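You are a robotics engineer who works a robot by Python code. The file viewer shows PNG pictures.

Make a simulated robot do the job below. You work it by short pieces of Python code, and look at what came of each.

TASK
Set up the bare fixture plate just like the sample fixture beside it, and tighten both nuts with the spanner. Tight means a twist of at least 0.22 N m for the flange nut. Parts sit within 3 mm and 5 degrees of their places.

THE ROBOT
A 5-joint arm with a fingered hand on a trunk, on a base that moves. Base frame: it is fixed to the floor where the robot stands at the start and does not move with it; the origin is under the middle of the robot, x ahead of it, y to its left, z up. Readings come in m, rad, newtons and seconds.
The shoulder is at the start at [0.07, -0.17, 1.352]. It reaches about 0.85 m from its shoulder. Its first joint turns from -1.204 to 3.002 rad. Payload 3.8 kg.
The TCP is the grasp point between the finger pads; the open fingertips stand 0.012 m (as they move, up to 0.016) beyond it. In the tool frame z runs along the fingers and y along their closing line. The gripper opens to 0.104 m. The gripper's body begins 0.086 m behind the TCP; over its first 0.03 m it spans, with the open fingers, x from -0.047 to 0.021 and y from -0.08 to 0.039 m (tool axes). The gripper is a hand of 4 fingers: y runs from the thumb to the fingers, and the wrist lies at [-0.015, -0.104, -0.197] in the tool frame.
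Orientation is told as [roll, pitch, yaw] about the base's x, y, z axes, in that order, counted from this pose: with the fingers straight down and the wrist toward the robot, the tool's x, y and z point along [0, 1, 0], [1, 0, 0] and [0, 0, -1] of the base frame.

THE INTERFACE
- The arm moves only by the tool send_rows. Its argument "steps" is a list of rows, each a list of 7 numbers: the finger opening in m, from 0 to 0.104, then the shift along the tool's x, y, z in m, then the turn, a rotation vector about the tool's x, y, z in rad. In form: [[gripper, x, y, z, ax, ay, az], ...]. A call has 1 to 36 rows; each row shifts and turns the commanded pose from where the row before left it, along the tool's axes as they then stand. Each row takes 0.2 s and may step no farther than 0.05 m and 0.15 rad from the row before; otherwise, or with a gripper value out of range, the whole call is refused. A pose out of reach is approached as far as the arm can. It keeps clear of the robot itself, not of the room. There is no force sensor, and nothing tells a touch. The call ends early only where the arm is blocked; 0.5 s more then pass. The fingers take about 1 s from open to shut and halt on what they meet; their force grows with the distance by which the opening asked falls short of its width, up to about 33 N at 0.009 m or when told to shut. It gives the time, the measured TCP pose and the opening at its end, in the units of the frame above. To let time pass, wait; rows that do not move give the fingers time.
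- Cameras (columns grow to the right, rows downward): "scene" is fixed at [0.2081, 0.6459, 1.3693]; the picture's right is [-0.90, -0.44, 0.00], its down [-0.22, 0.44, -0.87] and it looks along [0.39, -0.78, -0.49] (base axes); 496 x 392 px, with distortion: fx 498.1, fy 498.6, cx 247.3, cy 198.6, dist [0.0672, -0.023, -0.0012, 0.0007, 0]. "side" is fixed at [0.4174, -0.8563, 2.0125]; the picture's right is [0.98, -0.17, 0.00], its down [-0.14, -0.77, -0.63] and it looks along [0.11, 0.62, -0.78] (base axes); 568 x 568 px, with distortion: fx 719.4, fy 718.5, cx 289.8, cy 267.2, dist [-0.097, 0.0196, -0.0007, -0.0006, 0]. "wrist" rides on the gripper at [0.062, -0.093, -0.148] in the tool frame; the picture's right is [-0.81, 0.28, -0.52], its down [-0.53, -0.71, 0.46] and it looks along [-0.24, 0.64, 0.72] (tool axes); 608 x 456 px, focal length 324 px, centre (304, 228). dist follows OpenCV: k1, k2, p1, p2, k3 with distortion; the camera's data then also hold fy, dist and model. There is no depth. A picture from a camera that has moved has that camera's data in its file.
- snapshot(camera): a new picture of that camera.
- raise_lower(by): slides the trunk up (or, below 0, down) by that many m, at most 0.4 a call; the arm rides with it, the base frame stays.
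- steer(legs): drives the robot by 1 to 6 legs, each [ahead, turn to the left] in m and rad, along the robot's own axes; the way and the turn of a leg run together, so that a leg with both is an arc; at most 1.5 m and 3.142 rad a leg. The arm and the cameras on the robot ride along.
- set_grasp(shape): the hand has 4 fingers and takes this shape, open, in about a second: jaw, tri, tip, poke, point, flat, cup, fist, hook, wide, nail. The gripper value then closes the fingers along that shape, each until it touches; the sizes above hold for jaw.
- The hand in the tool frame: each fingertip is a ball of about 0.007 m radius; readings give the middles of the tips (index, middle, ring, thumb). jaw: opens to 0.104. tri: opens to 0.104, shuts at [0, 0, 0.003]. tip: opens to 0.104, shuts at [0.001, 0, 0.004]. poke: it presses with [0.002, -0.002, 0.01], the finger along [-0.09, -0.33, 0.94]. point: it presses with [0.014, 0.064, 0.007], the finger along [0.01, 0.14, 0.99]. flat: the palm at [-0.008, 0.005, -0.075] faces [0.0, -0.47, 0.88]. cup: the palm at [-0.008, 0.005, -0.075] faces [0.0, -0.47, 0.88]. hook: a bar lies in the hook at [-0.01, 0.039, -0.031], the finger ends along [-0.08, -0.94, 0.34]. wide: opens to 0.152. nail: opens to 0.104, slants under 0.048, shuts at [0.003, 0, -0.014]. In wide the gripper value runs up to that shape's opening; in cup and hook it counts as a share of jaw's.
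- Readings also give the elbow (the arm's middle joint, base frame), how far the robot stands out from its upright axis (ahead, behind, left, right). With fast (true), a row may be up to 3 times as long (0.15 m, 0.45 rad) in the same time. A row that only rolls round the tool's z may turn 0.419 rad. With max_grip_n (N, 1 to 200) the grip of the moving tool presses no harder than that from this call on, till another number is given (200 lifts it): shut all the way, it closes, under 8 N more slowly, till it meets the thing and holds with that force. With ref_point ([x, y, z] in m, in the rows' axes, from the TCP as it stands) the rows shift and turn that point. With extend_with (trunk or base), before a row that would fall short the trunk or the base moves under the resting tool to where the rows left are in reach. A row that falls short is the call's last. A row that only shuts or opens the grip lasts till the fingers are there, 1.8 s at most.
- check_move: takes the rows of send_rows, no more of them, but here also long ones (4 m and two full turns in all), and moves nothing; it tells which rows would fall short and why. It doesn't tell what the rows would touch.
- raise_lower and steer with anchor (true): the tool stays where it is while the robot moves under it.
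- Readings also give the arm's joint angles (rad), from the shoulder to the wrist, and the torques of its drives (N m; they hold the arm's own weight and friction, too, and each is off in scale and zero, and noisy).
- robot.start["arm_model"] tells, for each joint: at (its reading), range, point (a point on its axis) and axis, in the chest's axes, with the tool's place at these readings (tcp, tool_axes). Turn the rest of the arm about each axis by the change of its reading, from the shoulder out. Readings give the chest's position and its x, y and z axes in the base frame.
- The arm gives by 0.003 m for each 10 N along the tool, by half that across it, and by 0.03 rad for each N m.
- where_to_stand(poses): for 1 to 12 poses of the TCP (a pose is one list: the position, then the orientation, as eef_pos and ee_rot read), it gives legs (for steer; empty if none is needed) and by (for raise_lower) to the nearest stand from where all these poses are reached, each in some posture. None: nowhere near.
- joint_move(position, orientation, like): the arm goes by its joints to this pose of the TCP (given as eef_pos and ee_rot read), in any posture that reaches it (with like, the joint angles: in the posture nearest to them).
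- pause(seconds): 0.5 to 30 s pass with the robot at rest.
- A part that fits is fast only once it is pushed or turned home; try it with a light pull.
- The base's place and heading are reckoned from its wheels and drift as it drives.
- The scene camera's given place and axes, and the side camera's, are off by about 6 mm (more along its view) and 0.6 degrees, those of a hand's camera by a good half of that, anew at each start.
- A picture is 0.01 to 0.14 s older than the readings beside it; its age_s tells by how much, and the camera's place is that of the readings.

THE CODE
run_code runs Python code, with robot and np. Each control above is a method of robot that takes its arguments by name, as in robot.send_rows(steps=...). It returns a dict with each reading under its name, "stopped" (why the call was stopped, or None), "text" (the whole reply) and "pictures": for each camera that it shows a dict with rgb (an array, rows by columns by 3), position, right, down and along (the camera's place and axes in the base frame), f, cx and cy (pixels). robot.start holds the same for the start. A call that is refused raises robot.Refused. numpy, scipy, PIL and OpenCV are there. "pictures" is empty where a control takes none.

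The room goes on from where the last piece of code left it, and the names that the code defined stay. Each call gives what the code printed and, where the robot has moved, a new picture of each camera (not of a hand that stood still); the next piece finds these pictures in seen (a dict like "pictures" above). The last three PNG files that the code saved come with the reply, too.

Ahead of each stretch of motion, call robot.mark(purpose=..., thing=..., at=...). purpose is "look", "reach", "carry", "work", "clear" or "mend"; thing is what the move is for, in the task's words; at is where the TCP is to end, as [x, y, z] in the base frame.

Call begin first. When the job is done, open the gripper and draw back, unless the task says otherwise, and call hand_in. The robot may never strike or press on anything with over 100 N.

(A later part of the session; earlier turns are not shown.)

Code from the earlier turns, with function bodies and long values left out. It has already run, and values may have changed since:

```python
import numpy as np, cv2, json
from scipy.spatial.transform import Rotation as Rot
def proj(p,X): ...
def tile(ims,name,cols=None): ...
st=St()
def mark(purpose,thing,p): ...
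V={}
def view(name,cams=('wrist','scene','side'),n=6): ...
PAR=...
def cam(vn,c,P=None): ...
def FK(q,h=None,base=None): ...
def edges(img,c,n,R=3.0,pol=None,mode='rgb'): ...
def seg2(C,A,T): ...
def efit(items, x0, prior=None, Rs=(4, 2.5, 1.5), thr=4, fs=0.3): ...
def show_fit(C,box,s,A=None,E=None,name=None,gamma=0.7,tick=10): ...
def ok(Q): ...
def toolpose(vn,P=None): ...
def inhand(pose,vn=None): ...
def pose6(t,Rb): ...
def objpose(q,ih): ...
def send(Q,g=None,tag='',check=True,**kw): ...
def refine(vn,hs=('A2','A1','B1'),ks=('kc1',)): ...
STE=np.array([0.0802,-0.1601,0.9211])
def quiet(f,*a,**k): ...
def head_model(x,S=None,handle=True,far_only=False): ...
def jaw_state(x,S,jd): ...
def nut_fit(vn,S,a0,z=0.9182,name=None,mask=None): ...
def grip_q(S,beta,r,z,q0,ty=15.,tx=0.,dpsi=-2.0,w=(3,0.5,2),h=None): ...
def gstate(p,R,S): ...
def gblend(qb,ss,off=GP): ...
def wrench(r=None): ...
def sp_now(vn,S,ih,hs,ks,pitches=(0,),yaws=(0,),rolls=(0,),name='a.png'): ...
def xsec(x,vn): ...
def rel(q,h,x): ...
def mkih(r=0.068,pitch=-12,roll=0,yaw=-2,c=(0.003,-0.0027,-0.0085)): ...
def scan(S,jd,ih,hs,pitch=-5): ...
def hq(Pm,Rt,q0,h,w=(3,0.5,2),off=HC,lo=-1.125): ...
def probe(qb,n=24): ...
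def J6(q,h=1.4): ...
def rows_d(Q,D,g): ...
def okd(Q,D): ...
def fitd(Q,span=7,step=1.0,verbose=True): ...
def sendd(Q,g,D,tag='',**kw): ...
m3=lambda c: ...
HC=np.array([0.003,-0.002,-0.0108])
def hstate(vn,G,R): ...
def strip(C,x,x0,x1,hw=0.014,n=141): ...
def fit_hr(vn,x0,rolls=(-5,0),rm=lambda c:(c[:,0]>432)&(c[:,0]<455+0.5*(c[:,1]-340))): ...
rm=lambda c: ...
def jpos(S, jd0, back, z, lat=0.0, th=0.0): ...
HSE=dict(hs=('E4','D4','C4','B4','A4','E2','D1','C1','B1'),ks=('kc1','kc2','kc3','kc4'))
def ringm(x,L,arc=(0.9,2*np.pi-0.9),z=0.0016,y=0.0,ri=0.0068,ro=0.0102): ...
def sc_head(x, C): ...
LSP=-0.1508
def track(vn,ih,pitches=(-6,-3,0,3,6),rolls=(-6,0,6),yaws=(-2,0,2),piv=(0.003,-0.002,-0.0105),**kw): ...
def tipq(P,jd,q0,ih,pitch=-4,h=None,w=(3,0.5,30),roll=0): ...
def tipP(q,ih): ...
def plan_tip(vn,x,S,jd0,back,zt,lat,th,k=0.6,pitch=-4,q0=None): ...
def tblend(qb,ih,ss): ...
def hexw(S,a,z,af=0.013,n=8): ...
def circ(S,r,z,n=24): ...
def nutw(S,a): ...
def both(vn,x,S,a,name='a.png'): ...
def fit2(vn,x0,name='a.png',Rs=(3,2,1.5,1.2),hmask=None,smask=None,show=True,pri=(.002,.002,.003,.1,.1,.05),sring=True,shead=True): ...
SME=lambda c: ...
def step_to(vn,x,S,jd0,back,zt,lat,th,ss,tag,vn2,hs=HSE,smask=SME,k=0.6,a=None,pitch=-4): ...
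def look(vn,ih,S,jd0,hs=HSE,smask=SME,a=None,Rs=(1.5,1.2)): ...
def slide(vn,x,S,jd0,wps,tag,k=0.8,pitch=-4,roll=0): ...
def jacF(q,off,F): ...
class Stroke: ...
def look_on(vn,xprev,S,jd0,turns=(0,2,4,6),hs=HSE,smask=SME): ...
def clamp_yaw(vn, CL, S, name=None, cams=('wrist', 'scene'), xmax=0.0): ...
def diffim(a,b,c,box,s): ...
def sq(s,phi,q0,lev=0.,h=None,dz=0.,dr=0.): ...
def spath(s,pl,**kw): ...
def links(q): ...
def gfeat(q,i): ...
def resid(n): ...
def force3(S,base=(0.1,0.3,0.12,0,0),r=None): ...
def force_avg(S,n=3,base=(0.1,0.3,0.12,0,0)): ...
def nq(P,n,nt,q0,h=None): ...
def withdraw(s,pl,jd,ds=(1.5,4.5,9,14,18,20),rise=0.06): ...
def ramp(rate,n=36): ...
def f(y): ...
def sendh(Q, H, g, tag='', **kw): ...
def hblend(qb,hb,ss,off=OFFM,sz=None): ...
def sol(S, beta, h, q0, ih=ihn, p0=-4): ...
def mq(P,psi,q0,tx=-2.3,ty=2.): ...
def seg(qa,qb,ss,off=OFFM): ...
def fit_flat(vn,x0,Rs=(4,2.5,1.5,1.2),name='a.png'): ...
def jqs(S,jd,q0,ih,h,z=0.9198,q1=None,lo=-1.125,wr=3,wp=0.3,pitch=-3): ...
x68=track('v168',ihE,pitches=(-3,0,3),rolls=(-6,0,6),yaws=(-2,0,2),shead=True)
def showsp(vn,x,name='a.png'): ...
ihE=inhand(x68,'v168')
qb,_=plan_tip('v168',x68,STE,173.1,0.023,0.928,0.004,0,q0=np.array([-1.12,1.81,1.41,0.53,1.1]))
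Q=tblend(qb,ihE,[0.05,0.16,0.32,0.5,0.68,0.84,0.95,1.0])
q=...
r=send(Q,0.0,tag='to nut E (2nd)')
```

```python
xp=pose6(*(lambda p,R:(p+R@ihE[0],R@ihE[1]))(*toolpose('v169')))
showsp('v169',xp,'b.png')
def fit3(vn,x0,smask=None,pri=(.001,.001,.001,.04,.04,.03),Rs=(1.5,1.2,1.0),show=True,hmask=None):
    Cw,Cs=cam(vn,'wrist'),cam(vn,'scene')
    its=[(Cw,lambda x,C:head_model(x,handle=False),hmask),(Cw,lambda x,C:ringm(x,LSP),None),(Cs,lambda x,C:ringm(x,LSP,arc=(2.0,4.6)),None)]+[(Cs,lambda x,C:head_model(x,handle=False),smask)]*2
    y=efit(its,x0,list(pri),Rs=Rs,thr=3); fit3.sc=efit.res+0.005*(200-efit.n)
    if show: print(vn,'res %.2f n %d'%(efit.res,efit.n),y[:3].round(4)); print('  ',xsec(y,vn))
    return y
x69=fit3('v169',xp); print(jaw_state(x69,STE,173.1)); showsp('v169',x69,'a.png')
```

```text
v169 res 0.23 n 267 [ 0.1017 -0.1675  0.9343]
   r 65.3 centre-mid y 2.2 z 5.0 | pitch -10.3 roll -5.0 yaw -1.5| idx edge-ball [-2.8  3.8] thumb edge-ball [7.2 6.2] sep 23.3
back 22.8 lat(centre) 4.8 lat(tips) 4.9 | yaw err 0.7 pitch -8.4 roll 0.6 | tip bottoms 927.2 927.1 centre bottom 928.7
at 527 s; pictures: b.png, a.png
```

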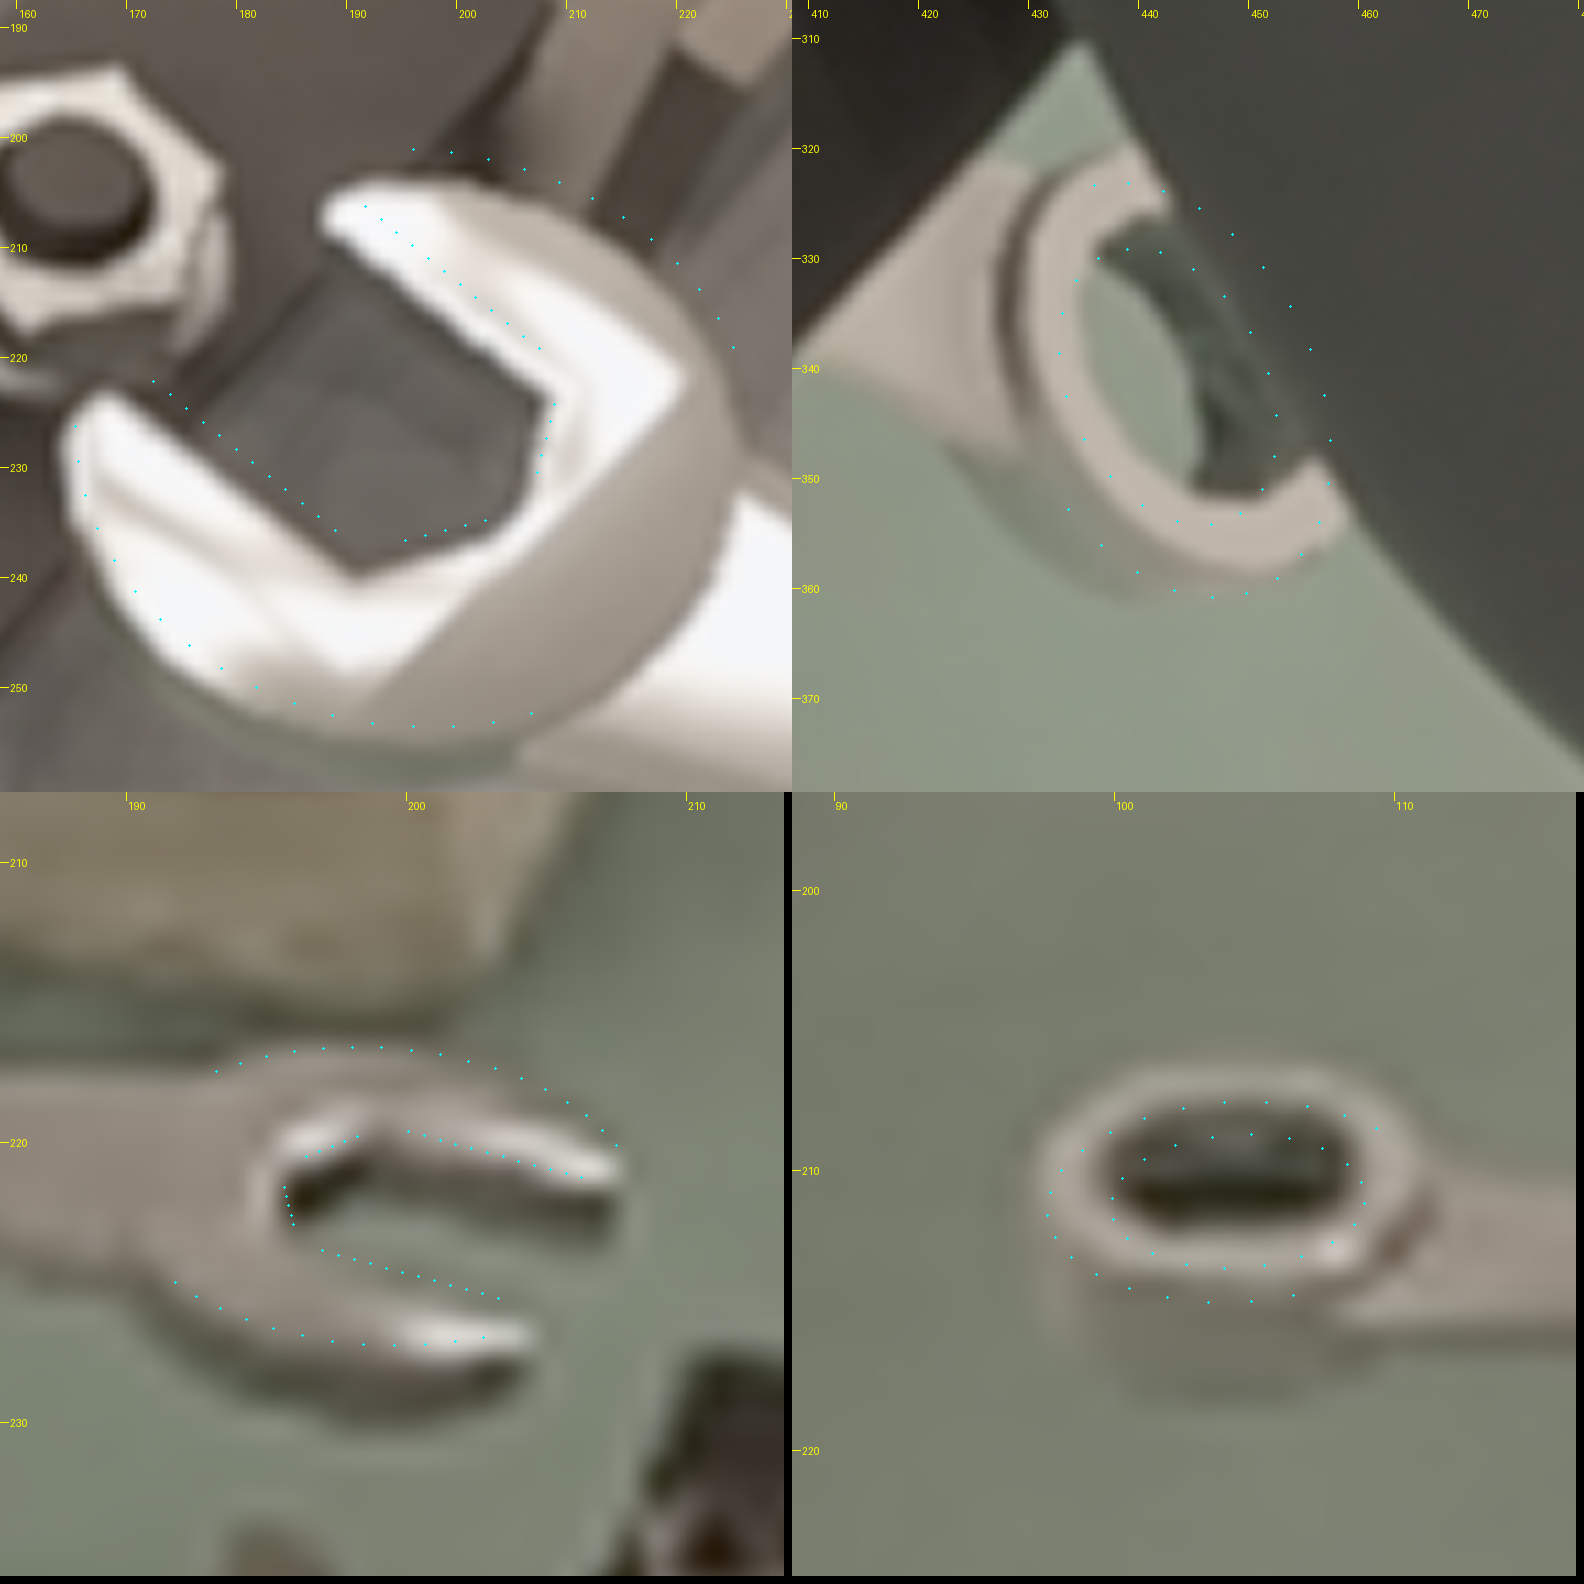

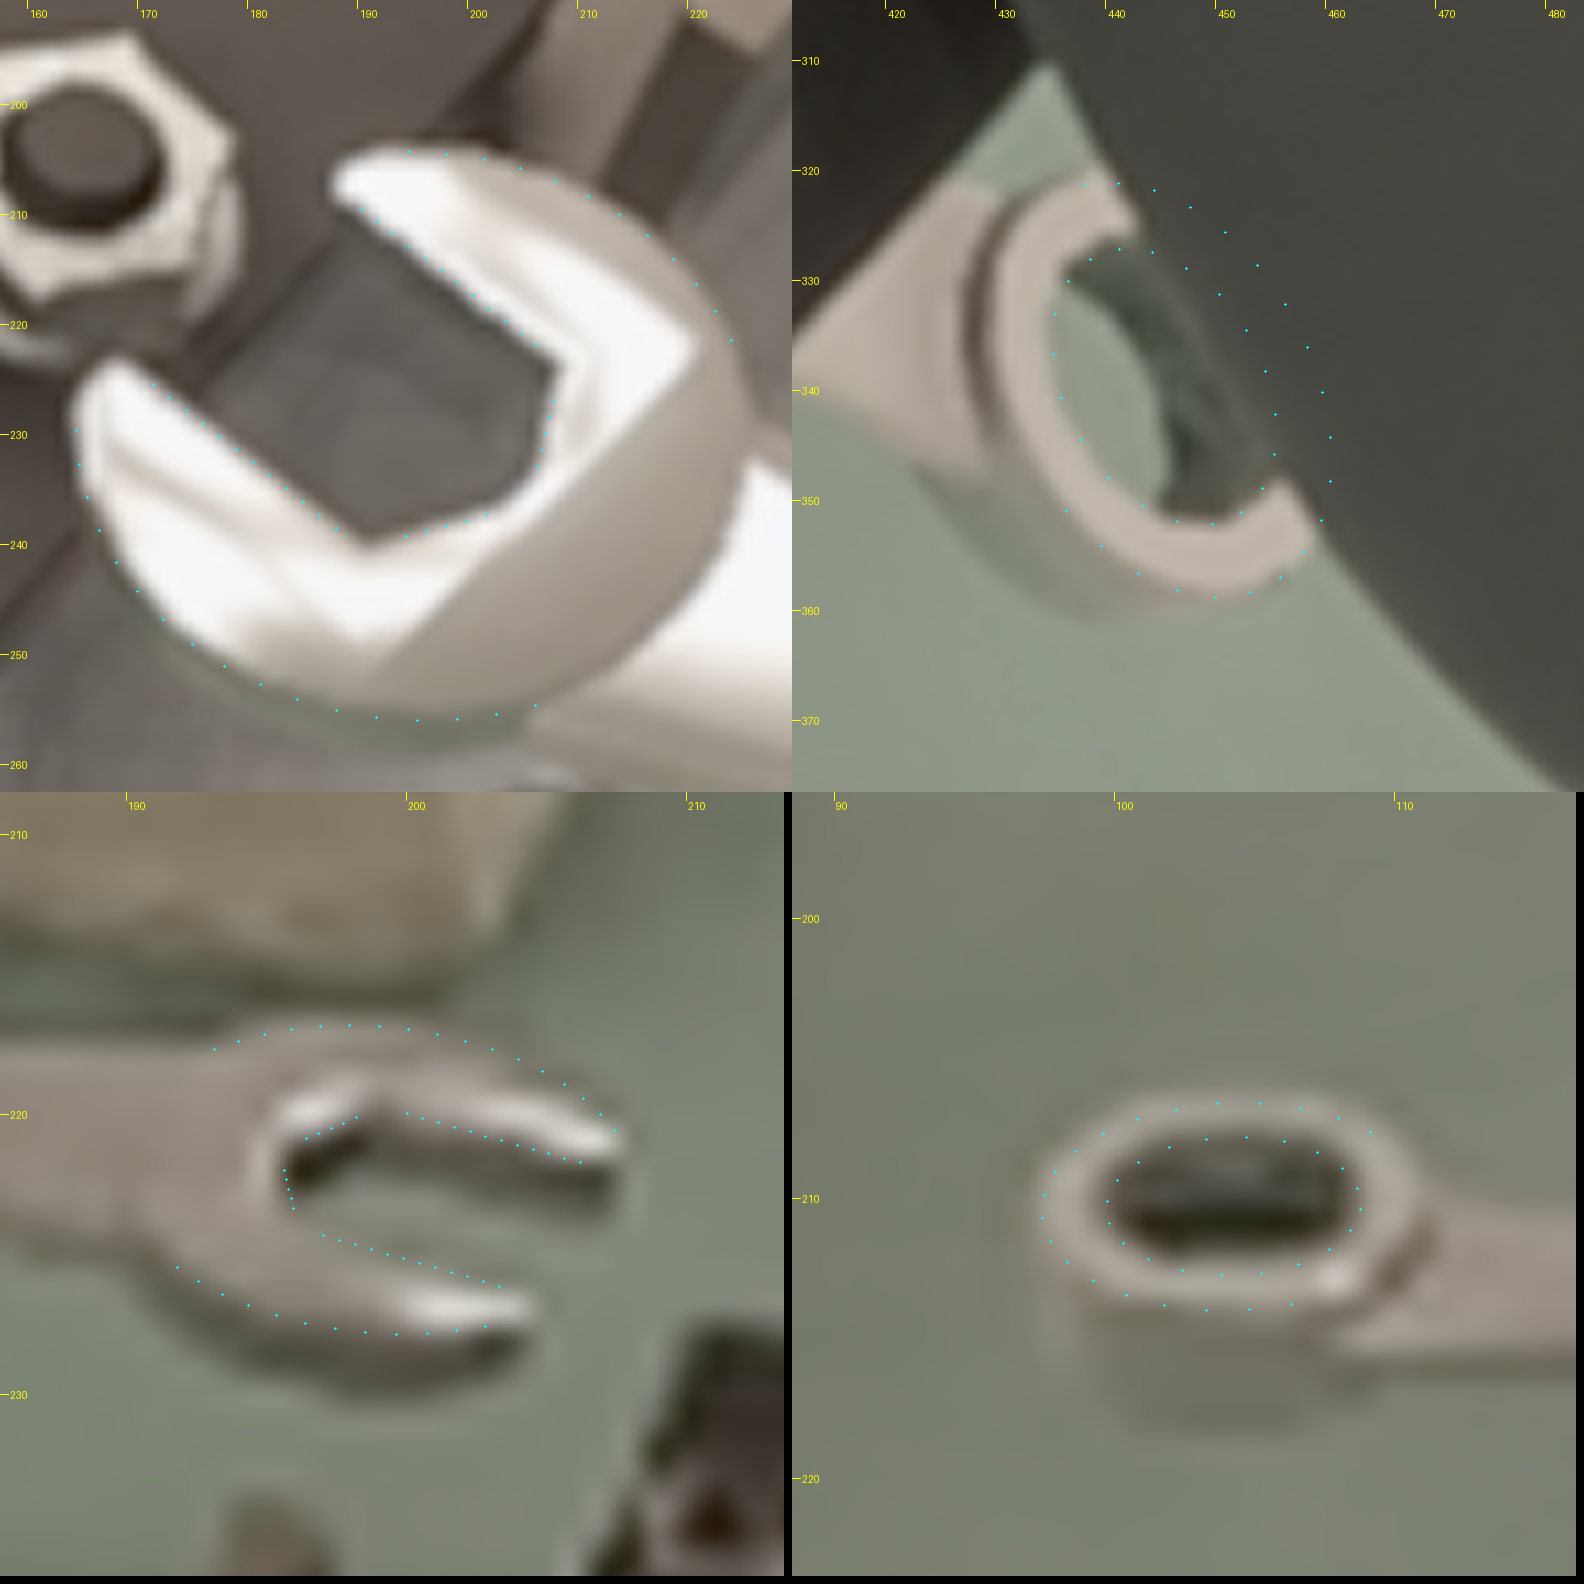

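```python
_=nut_fit('v169',STE,23.1)
def look3(vn,ih,S,jd0,hs=HSE,smask=SME,a=None,pitches=(-2,0,2),yaws=(0,),new=True):
    if new: view(vn); quiet(refine,vn,**hs)
    print('D',PAR['D'+vn]); p,R=toolpose(vn); print('rigid :',jaw_state(pose6(p+R@ih[0],R@ih[1]),S,jd0)); best=None; piv=np.array(HC)
    for pt in pitches:
        for yw in yaws:
            D=Rot.from_euler('xyz',[0,pt,yw],degrees=True).as_matrix(); x=pose6(p+R@(piv+D@(ih[0]-piv)),R@D@ih[1]); y=fit3(vn,x,smask=smask,show=False)
            if best is None or fit3.sc<best[0]: best=(fit3.sc,y)
    y=fit3(vn,best[1],smask=smask,Rs=(1.2,1.0)); print('fitted:',jaw_state(y,S,jd0)); both(vn,y,S,(jd0-150) if a is None else a); return y
qb,ihE=plan_tip('v169',x69,STE,173.1,0.0165,0.9135,0.0010,0)
Q=tblend(qb,ihE,[0.2,0.5,0.8,1.0])
for q in Q: print(q.round(3),jaw_state(objpose(q,ihE),STE,173.1))
r=send(Q,0.0,tag='down behind nut E'); print(r['fingertips'][0],r['fingertips'][3],r['opening'],wrench().round(2))
x70=look3('v170',ihE,STE,173.1)
```

```text
v169 nut offset [-0.33 -0.05] flats 16.2 res 0.27
model offset [-0.2 -0.5 -0.4] lag [0.7 1.4 0.2]
planned back 16.0 lat(centre) 1.0 lat(tips) 1.0 | yaw err -0.0 pitch -10.9 roll 0.0 | tip bottoms 913.5 913.5 centre bottom 915.4
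[-1.114  1.818  1.331  0.62   1.129] back 21.8 lat(centre) 3.2 lat(tips) 3.3 | yaw err 0.5 pitch -8.9 roll 0.6 | tip bottoms 924.3 924.1 centre bottom 925.8
[-1.11   1.809  1.35   0.591  1.118] back 19.7 lat(centre) 2.2 lat(tips) 2.3 | yaw err 0.4 pitch -9.6 roll 0.4 | tip bottoms 920.1 920.0 centre bottom 921.8
[-1.106  1.8    1.37   0.56   1.107] back 17.6 lat(centre) 1.3 lat(tips) 1.3 | yaw err 0.1 pitch -10.4 roll 0.2 | tip bottoms 916.0 915.9 centre bottom 917.8
[-1.104  1.794  1.383  0.539  1.099] back 16.2 lat(centre) 0.6 lat(tips) 0.6 | yaw err -0.0 pitch -10.9 roll 0.0 | tip bottoms 913.2 913.2 centre bottom 915.1
[down behind nut E] t=528.0 stop=None eef=[0.6214, 0.1281, 0.9219] open=0.007 dq=[-0.0012 -0.0023 -0.0008 -0.0002 -0.0011] chest=[0.0157, 0.0049, 1.3592] odo=[0.0198, 0.0046, 1.198]
   reached-planned mm [-0.3 -1.2 -0.6]
[0.0031, 0.0096, -0.013] [0.0015, -0.0136, -0.0143] 0.007 [ 7.1   6.7  -1.75  0.23 -0.01]
D [ 0.0001  0.0005  0.0006  0.0013 -0.0015  0.0022]
rigid : back 16.1 lat(centre) 1.4 lat(tips) 1.4 | yaw err 0.0 pitch -11.0 roll -0.0 | tip bottoms 913.1 913.1 centre bottom 915.0
v170 res 0.23 n 262 [ 0.0954 -0.1638  0.9209]
   r 65.0 centre-mid y 1.1 z 5.6 | pitch -9.6 roll -4.6 yaw -1.0| idx edge-ball [-3.9  4.5] thumb edge-ball [6.2 6.8] sep 23.3
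fitted: back 16.2 lat(centre) 1.9 lat(tips) 1.8 | yaw err -0.5 pitch -10.4 roll 0.5 | tip bottoms 913.5 913.4 centre bottom 915.3
at 528 s; pictures: scene, wrist, side, a.png
```

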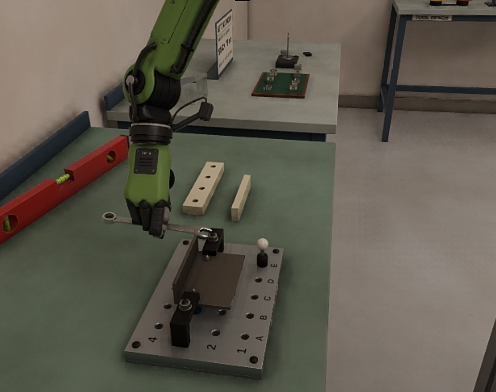

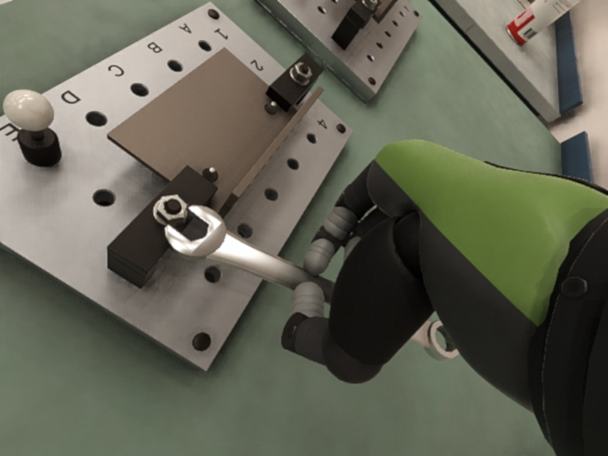

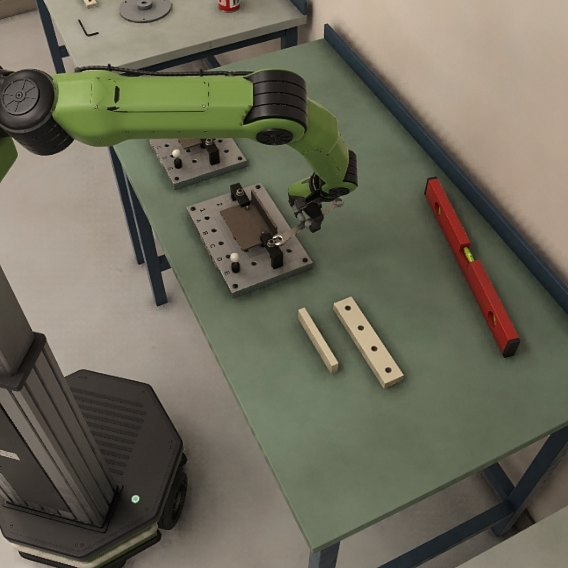

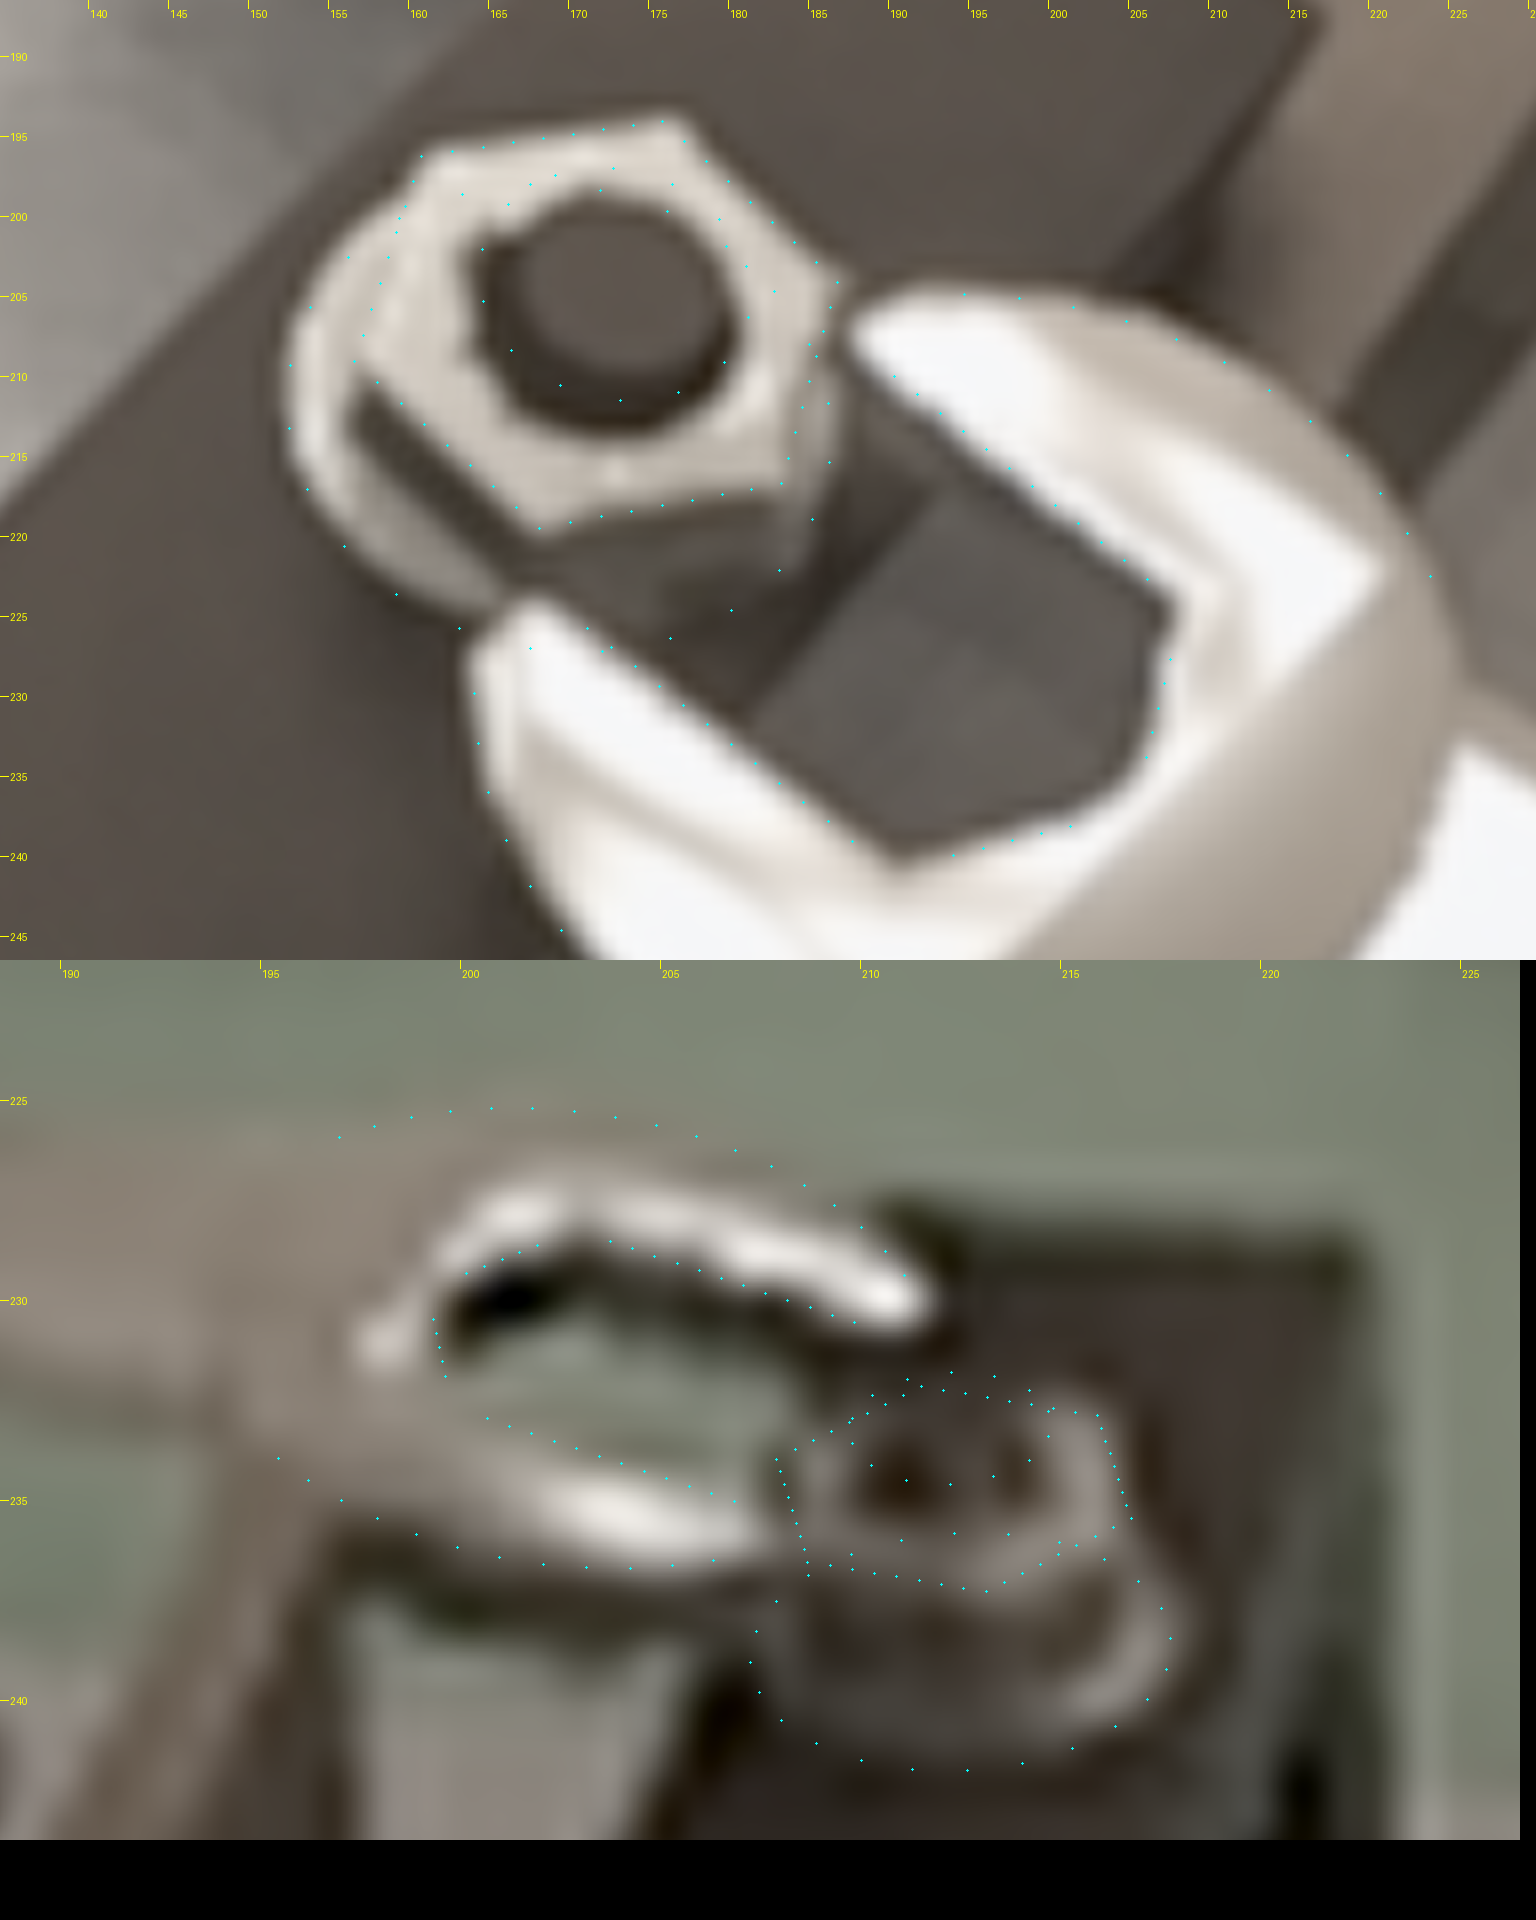

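```python
ims=[]
for vn in ('v169','v170'):
    C=cam(vn,'wrist')
    for a0 in (17,23):
        y=nut_fit(vn,STE,a0); u,w=proj(C,np.r_[STE[:2],0.918])[0].round().astype(int); ims.append(show_fit(C,(u-22,w-20,u+22,w+20),18,nut_fit.A,gamma=.6,tick=5))
tile(ims,'a.png',2)
```

```text
v169 nut offset [-0.27 -0.03] flats 23.6 res 0.15
v169 nut offset [-0.33 -0.05] flats 16.2 res 0.27
v170 nut offset [-0.37 -0.02] flats 21.4 res 0.16
v170 nut offset [-0.45 -0.01] flats 20.1 res 0.18
at 528 s; pictures: a.png
```

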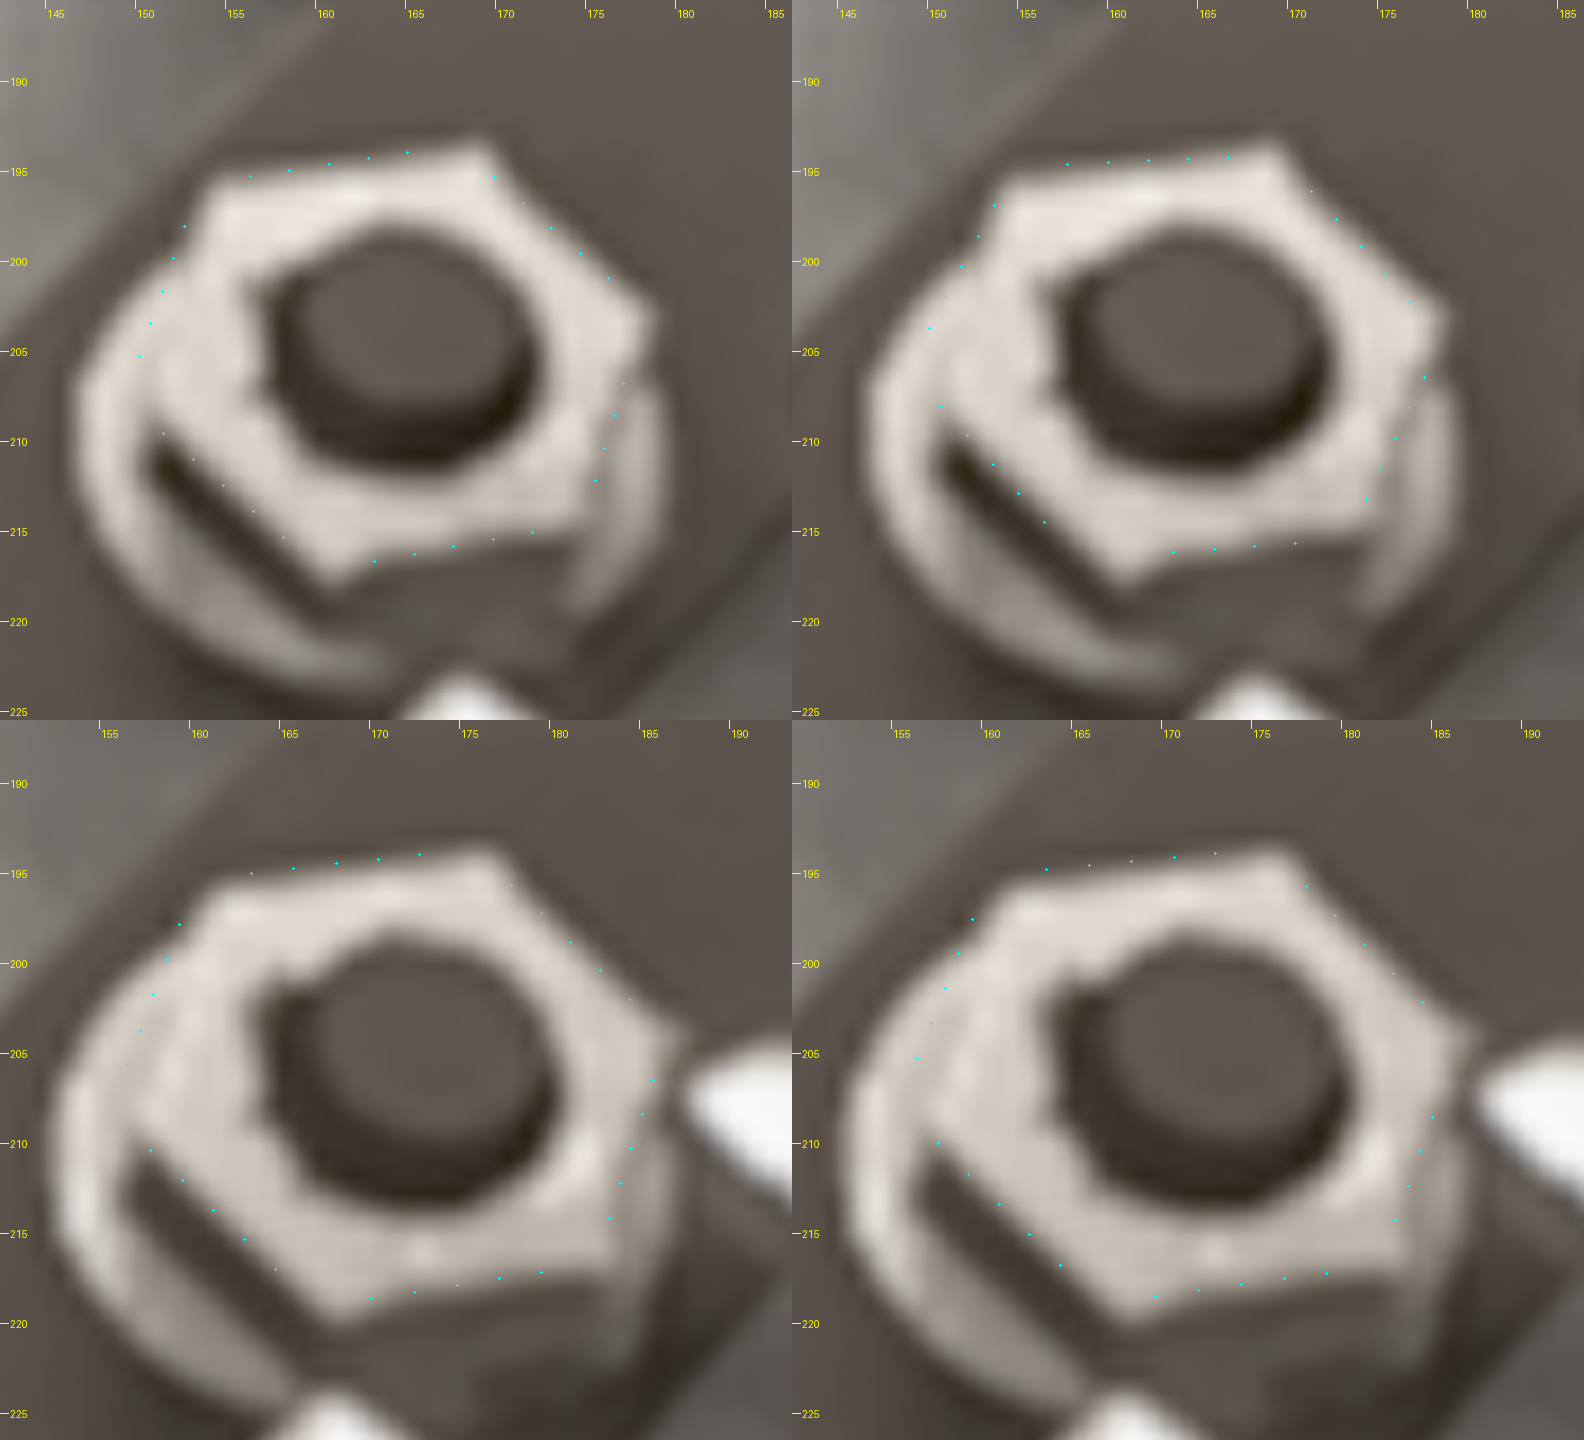

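```python
mark('work','spanner onto the flange nut at E3',FK(st.q)[0]+[-0.015,0.003,0])
ihE=slide('v170',x70,STE,172.7,[(15.0,913.2,0.7,0),(13.2,912.9,0.2,0),(10.8,912.7,0.1,0),(8,912.5,0.0,0)],'slide on E (2nd)',k=0.95)
x71=look3('v171',ihE,STE,172.7,a=22.7)
```

```text
back 14.5 lat(centre) 0.7 lat(tips) 0.7 | yaw err -0.0 pitch -10.4 roll 0.0 | tip bottoms 913.2 913.2 centre bottom 915.0
    back 12.7 lat(centre) 0.2 lat(tips) 0.2 | yaw err -0.0 pitch -10.2 roll 0.0 | tip bottoms 912.9 912.9 centre bottom 914.7
    back 10.4 lat(centre) 0.1 lat(tips) 0.1 | yaw err -0.0 pitch -9.9 roll 0.0 | tip bottoms 912.7 912.7 centre bottom 914.5
    back 7.6 lat(centre) -0.0 lat(tips) -0.0 | yaw err -0.0 pitch -9.5 roll 0.0 | tip bottoms 912.5 912.5 centre bottom 914.2
[slide on E (2nd)] t=529.1 stop=None eef=[0.6115, 0.1292, 0.9197] open=0.007 dq=[ 0.0004 -0.0014  0.0016 -0.0063  0.0014] chest=[0.0159, 0.0051, 1.3592] odo=[0.0198, 0.0047, 1.198]
   reached-planned mm [ 0.4 -0.3 -0.5]
[0.0029, 0.0107, -0.0137] [0.0028, -0.0131, -0.0145] 0.007 [ 5.61  6.66 -0.58  0.79  0.15]
D [ 0.0005  0.0002  0.0004  0.001  -0.0024  0.0005]
rigid : back 8.5 lat(centre) -1.0 lat(tips) -1.0 | yaw err -0.2 pitch -9.8 roll 0.0 | tip bottoms 912.2 912.2 centre bottom 913.9
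v171 res 0.51 n 243 [ 0.0898 -0.161   0.9172]
   r 62.9 centre-mid y 0.7 z 8.4 | pitch -10.0 roll -12.3 yaw -1.7| idx edge-ball [-4.8  6.6] thumb edge-ball [ 6.2 10.2] sep 23.8
fitted: back 10.2 lat(centre) -0.9 lat(tips) -0.8 | yaw err 0.7 pitch -8.1 roll -7.5 | tip bottoms 909.2 911.0 centre bottom 911.6
at 529 s; pictures: scene, wrist, side, a.png
```

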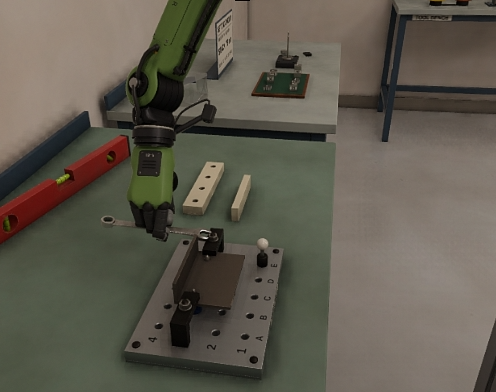

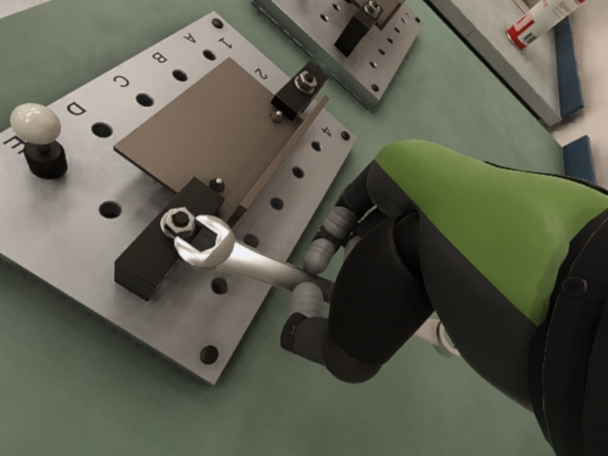

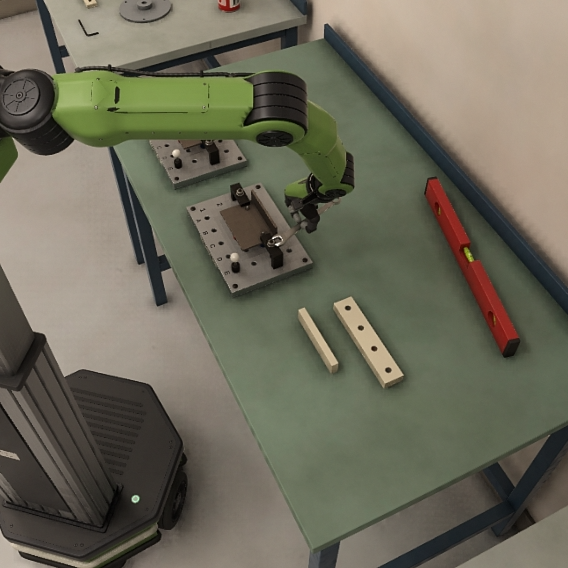

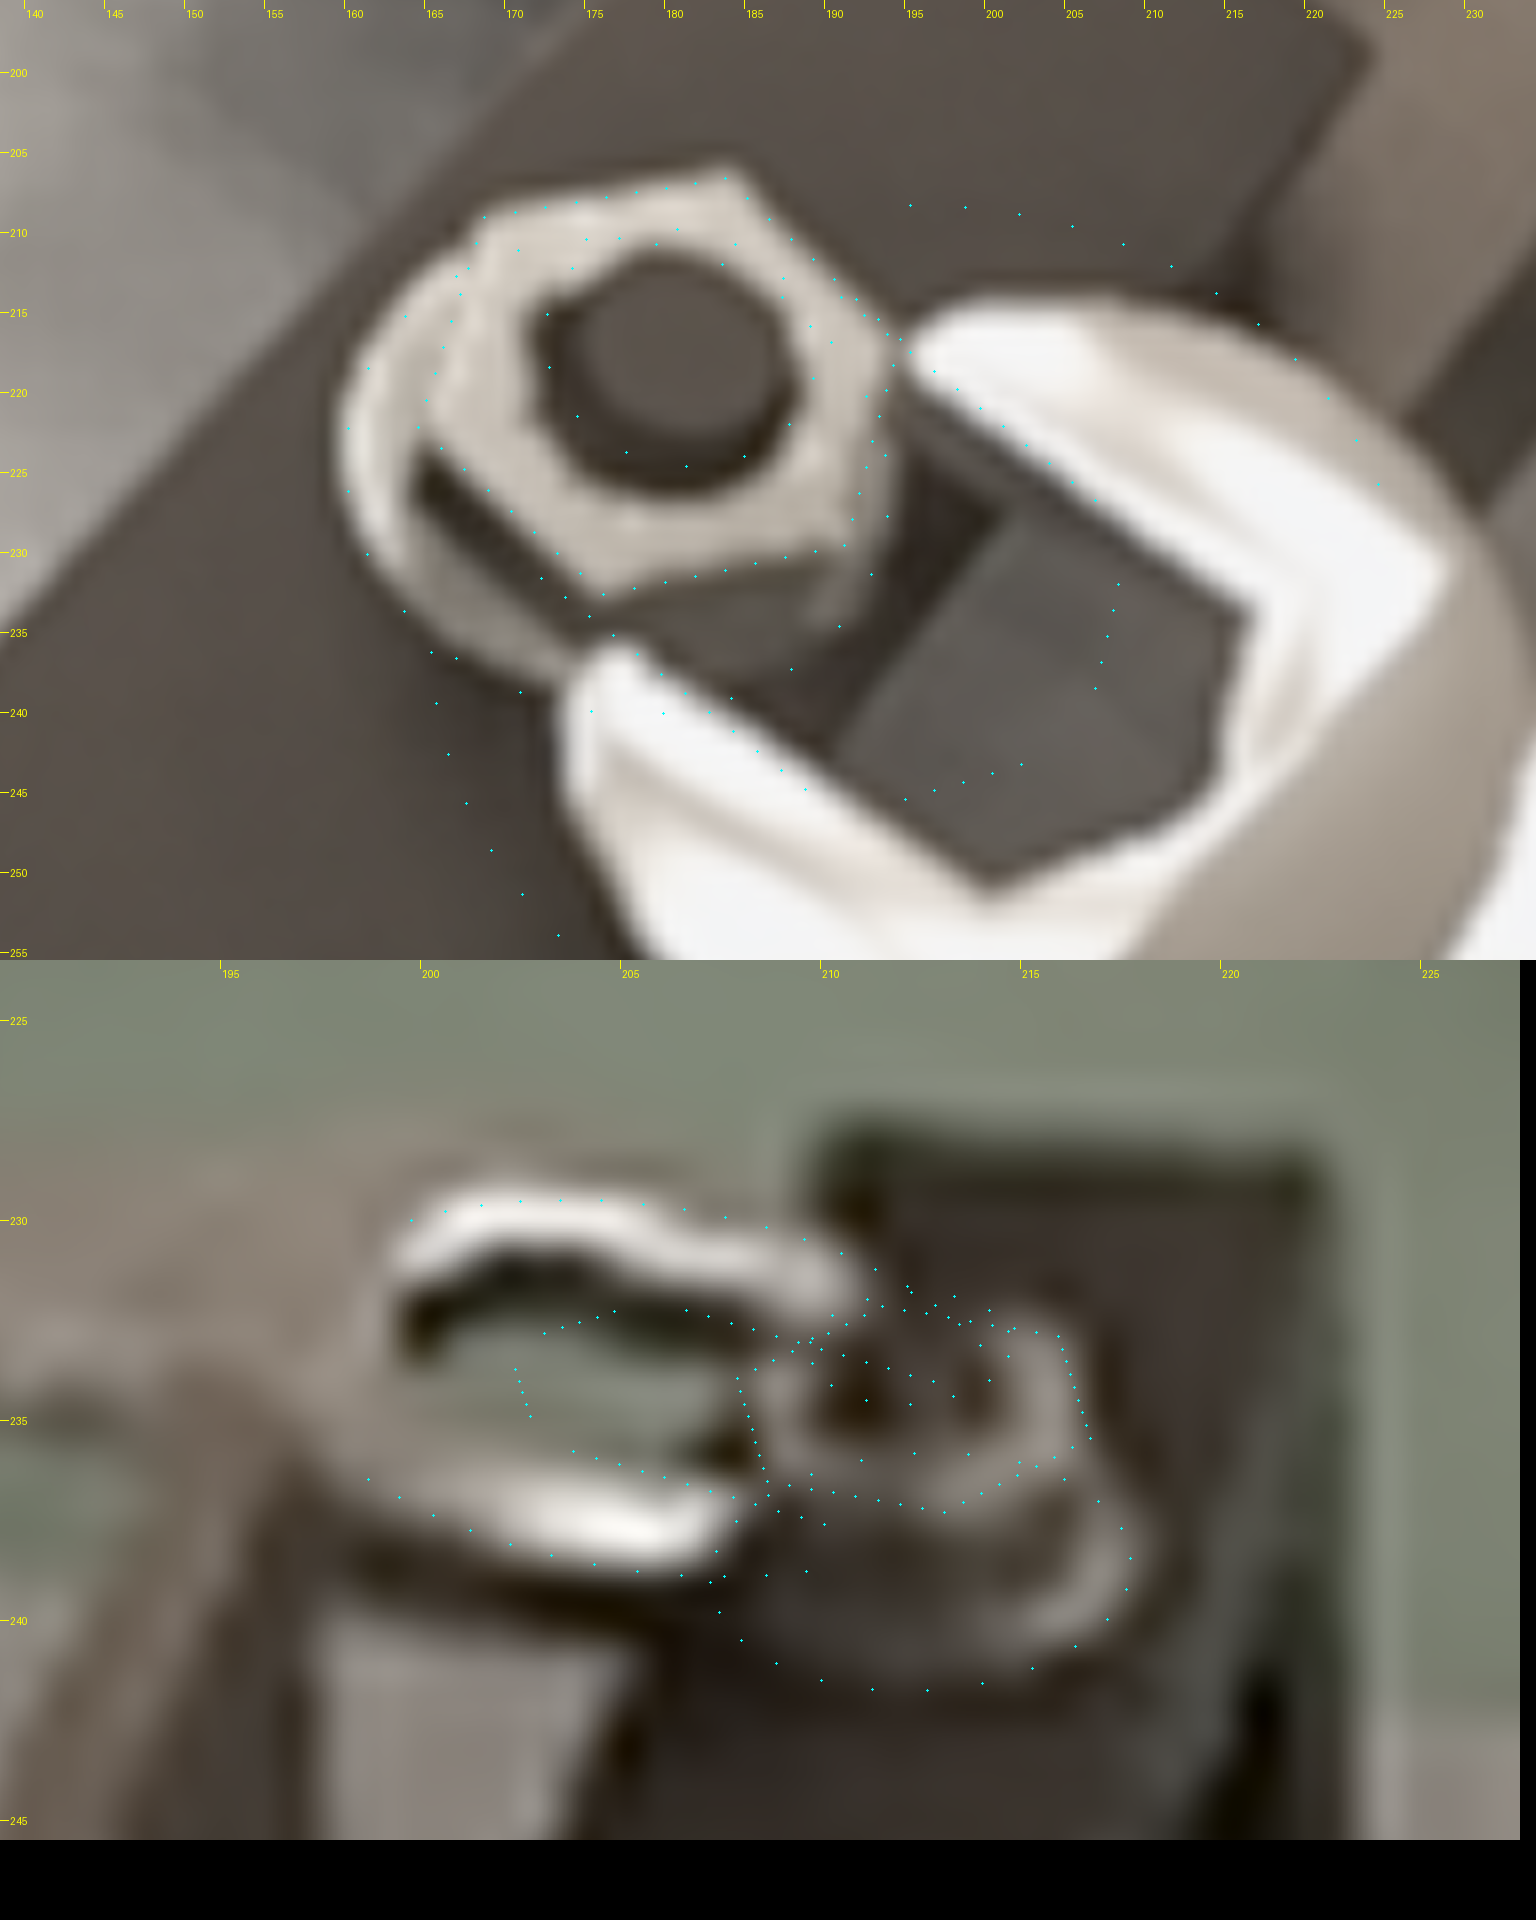

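```python
def search3(vn,ih,slides=(0,),pitches=(-2,0,2),yaws=(-2,0,2),rolls=(0,),smask=SME,top=5):
    p,R=toolpose(vn); Cw,Cs=cam(vn,'wrist'),cam(vn,'scene'); sc=[]; piv=np.array(HC)
    for sl in slides:
        for a in pitches:
            for b in rolls:
                for c in yaws:
                    D=Rot.from_euler('xyz',[b,a,c],degrees=True).as_matrix(); x=pose6(p+R@(piv+D@(ih[0]+ih[1][:,0]*sl/1000-piv)),R@D@ih[1]); s=0
                    for C,(A,T),R_ in ((Cw,head_model(x,handle=False),1.5),(Cs,head_model(x,handle=False),0.8),(Cs,ringm(x,LSP,arc=(2.0,4.6)),0.8)):
                        cc,n=seg2(C,A,T); s+=np.minimum(edges(C['rgb'],cc,n,R_)[1],25).mean()
                    sc.append((s,x))
    sc.sort(key=lambda a:-a[0]); best=None
    for s,x in sc[:top]:
        y=fit3(vn,x,smask=smask,show=False,Rs=(2,1.5,1.2,1.0))
        if best is None or fit3.sc<best[0]: best=(fit3.sc,y)
    return fit3(vn,best[1],smask=smask,Rs=(1.2,1.0))
x71=search3('v171',ihE,slides=(-10,-9,-8,-7,-6,-5),pitches=(-3,-1.5,0,1.5,3),yaws=(-4,-2,0,2,4),rolls=(-4,0,4)); print(jaw_state(x71,STE,172.7)); both('v171',x71,STE,22.7); showsp('v171',x71,'b.png')
```

```text
v171 res 0.21 n 244 [ 0.0946 -0.1614  0.9185]
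   r 58.4 centre-mid y 1.7 z 6.7 | pitch -11.3 roll -5.4 yaw -4.1| idx edge-ball [-3.7  5.7] thumb edge-ball [7.  7.7] sep 23.8
back 15.2 lat(centre) -0.7 lat(tips) -0.1 | yaw err 3.0 pitch -10.9 roll -1.1 | tip bottoms 910.9 911.1 centre bottom 912.9
at 529 s; pictures: a.png, b.png
```

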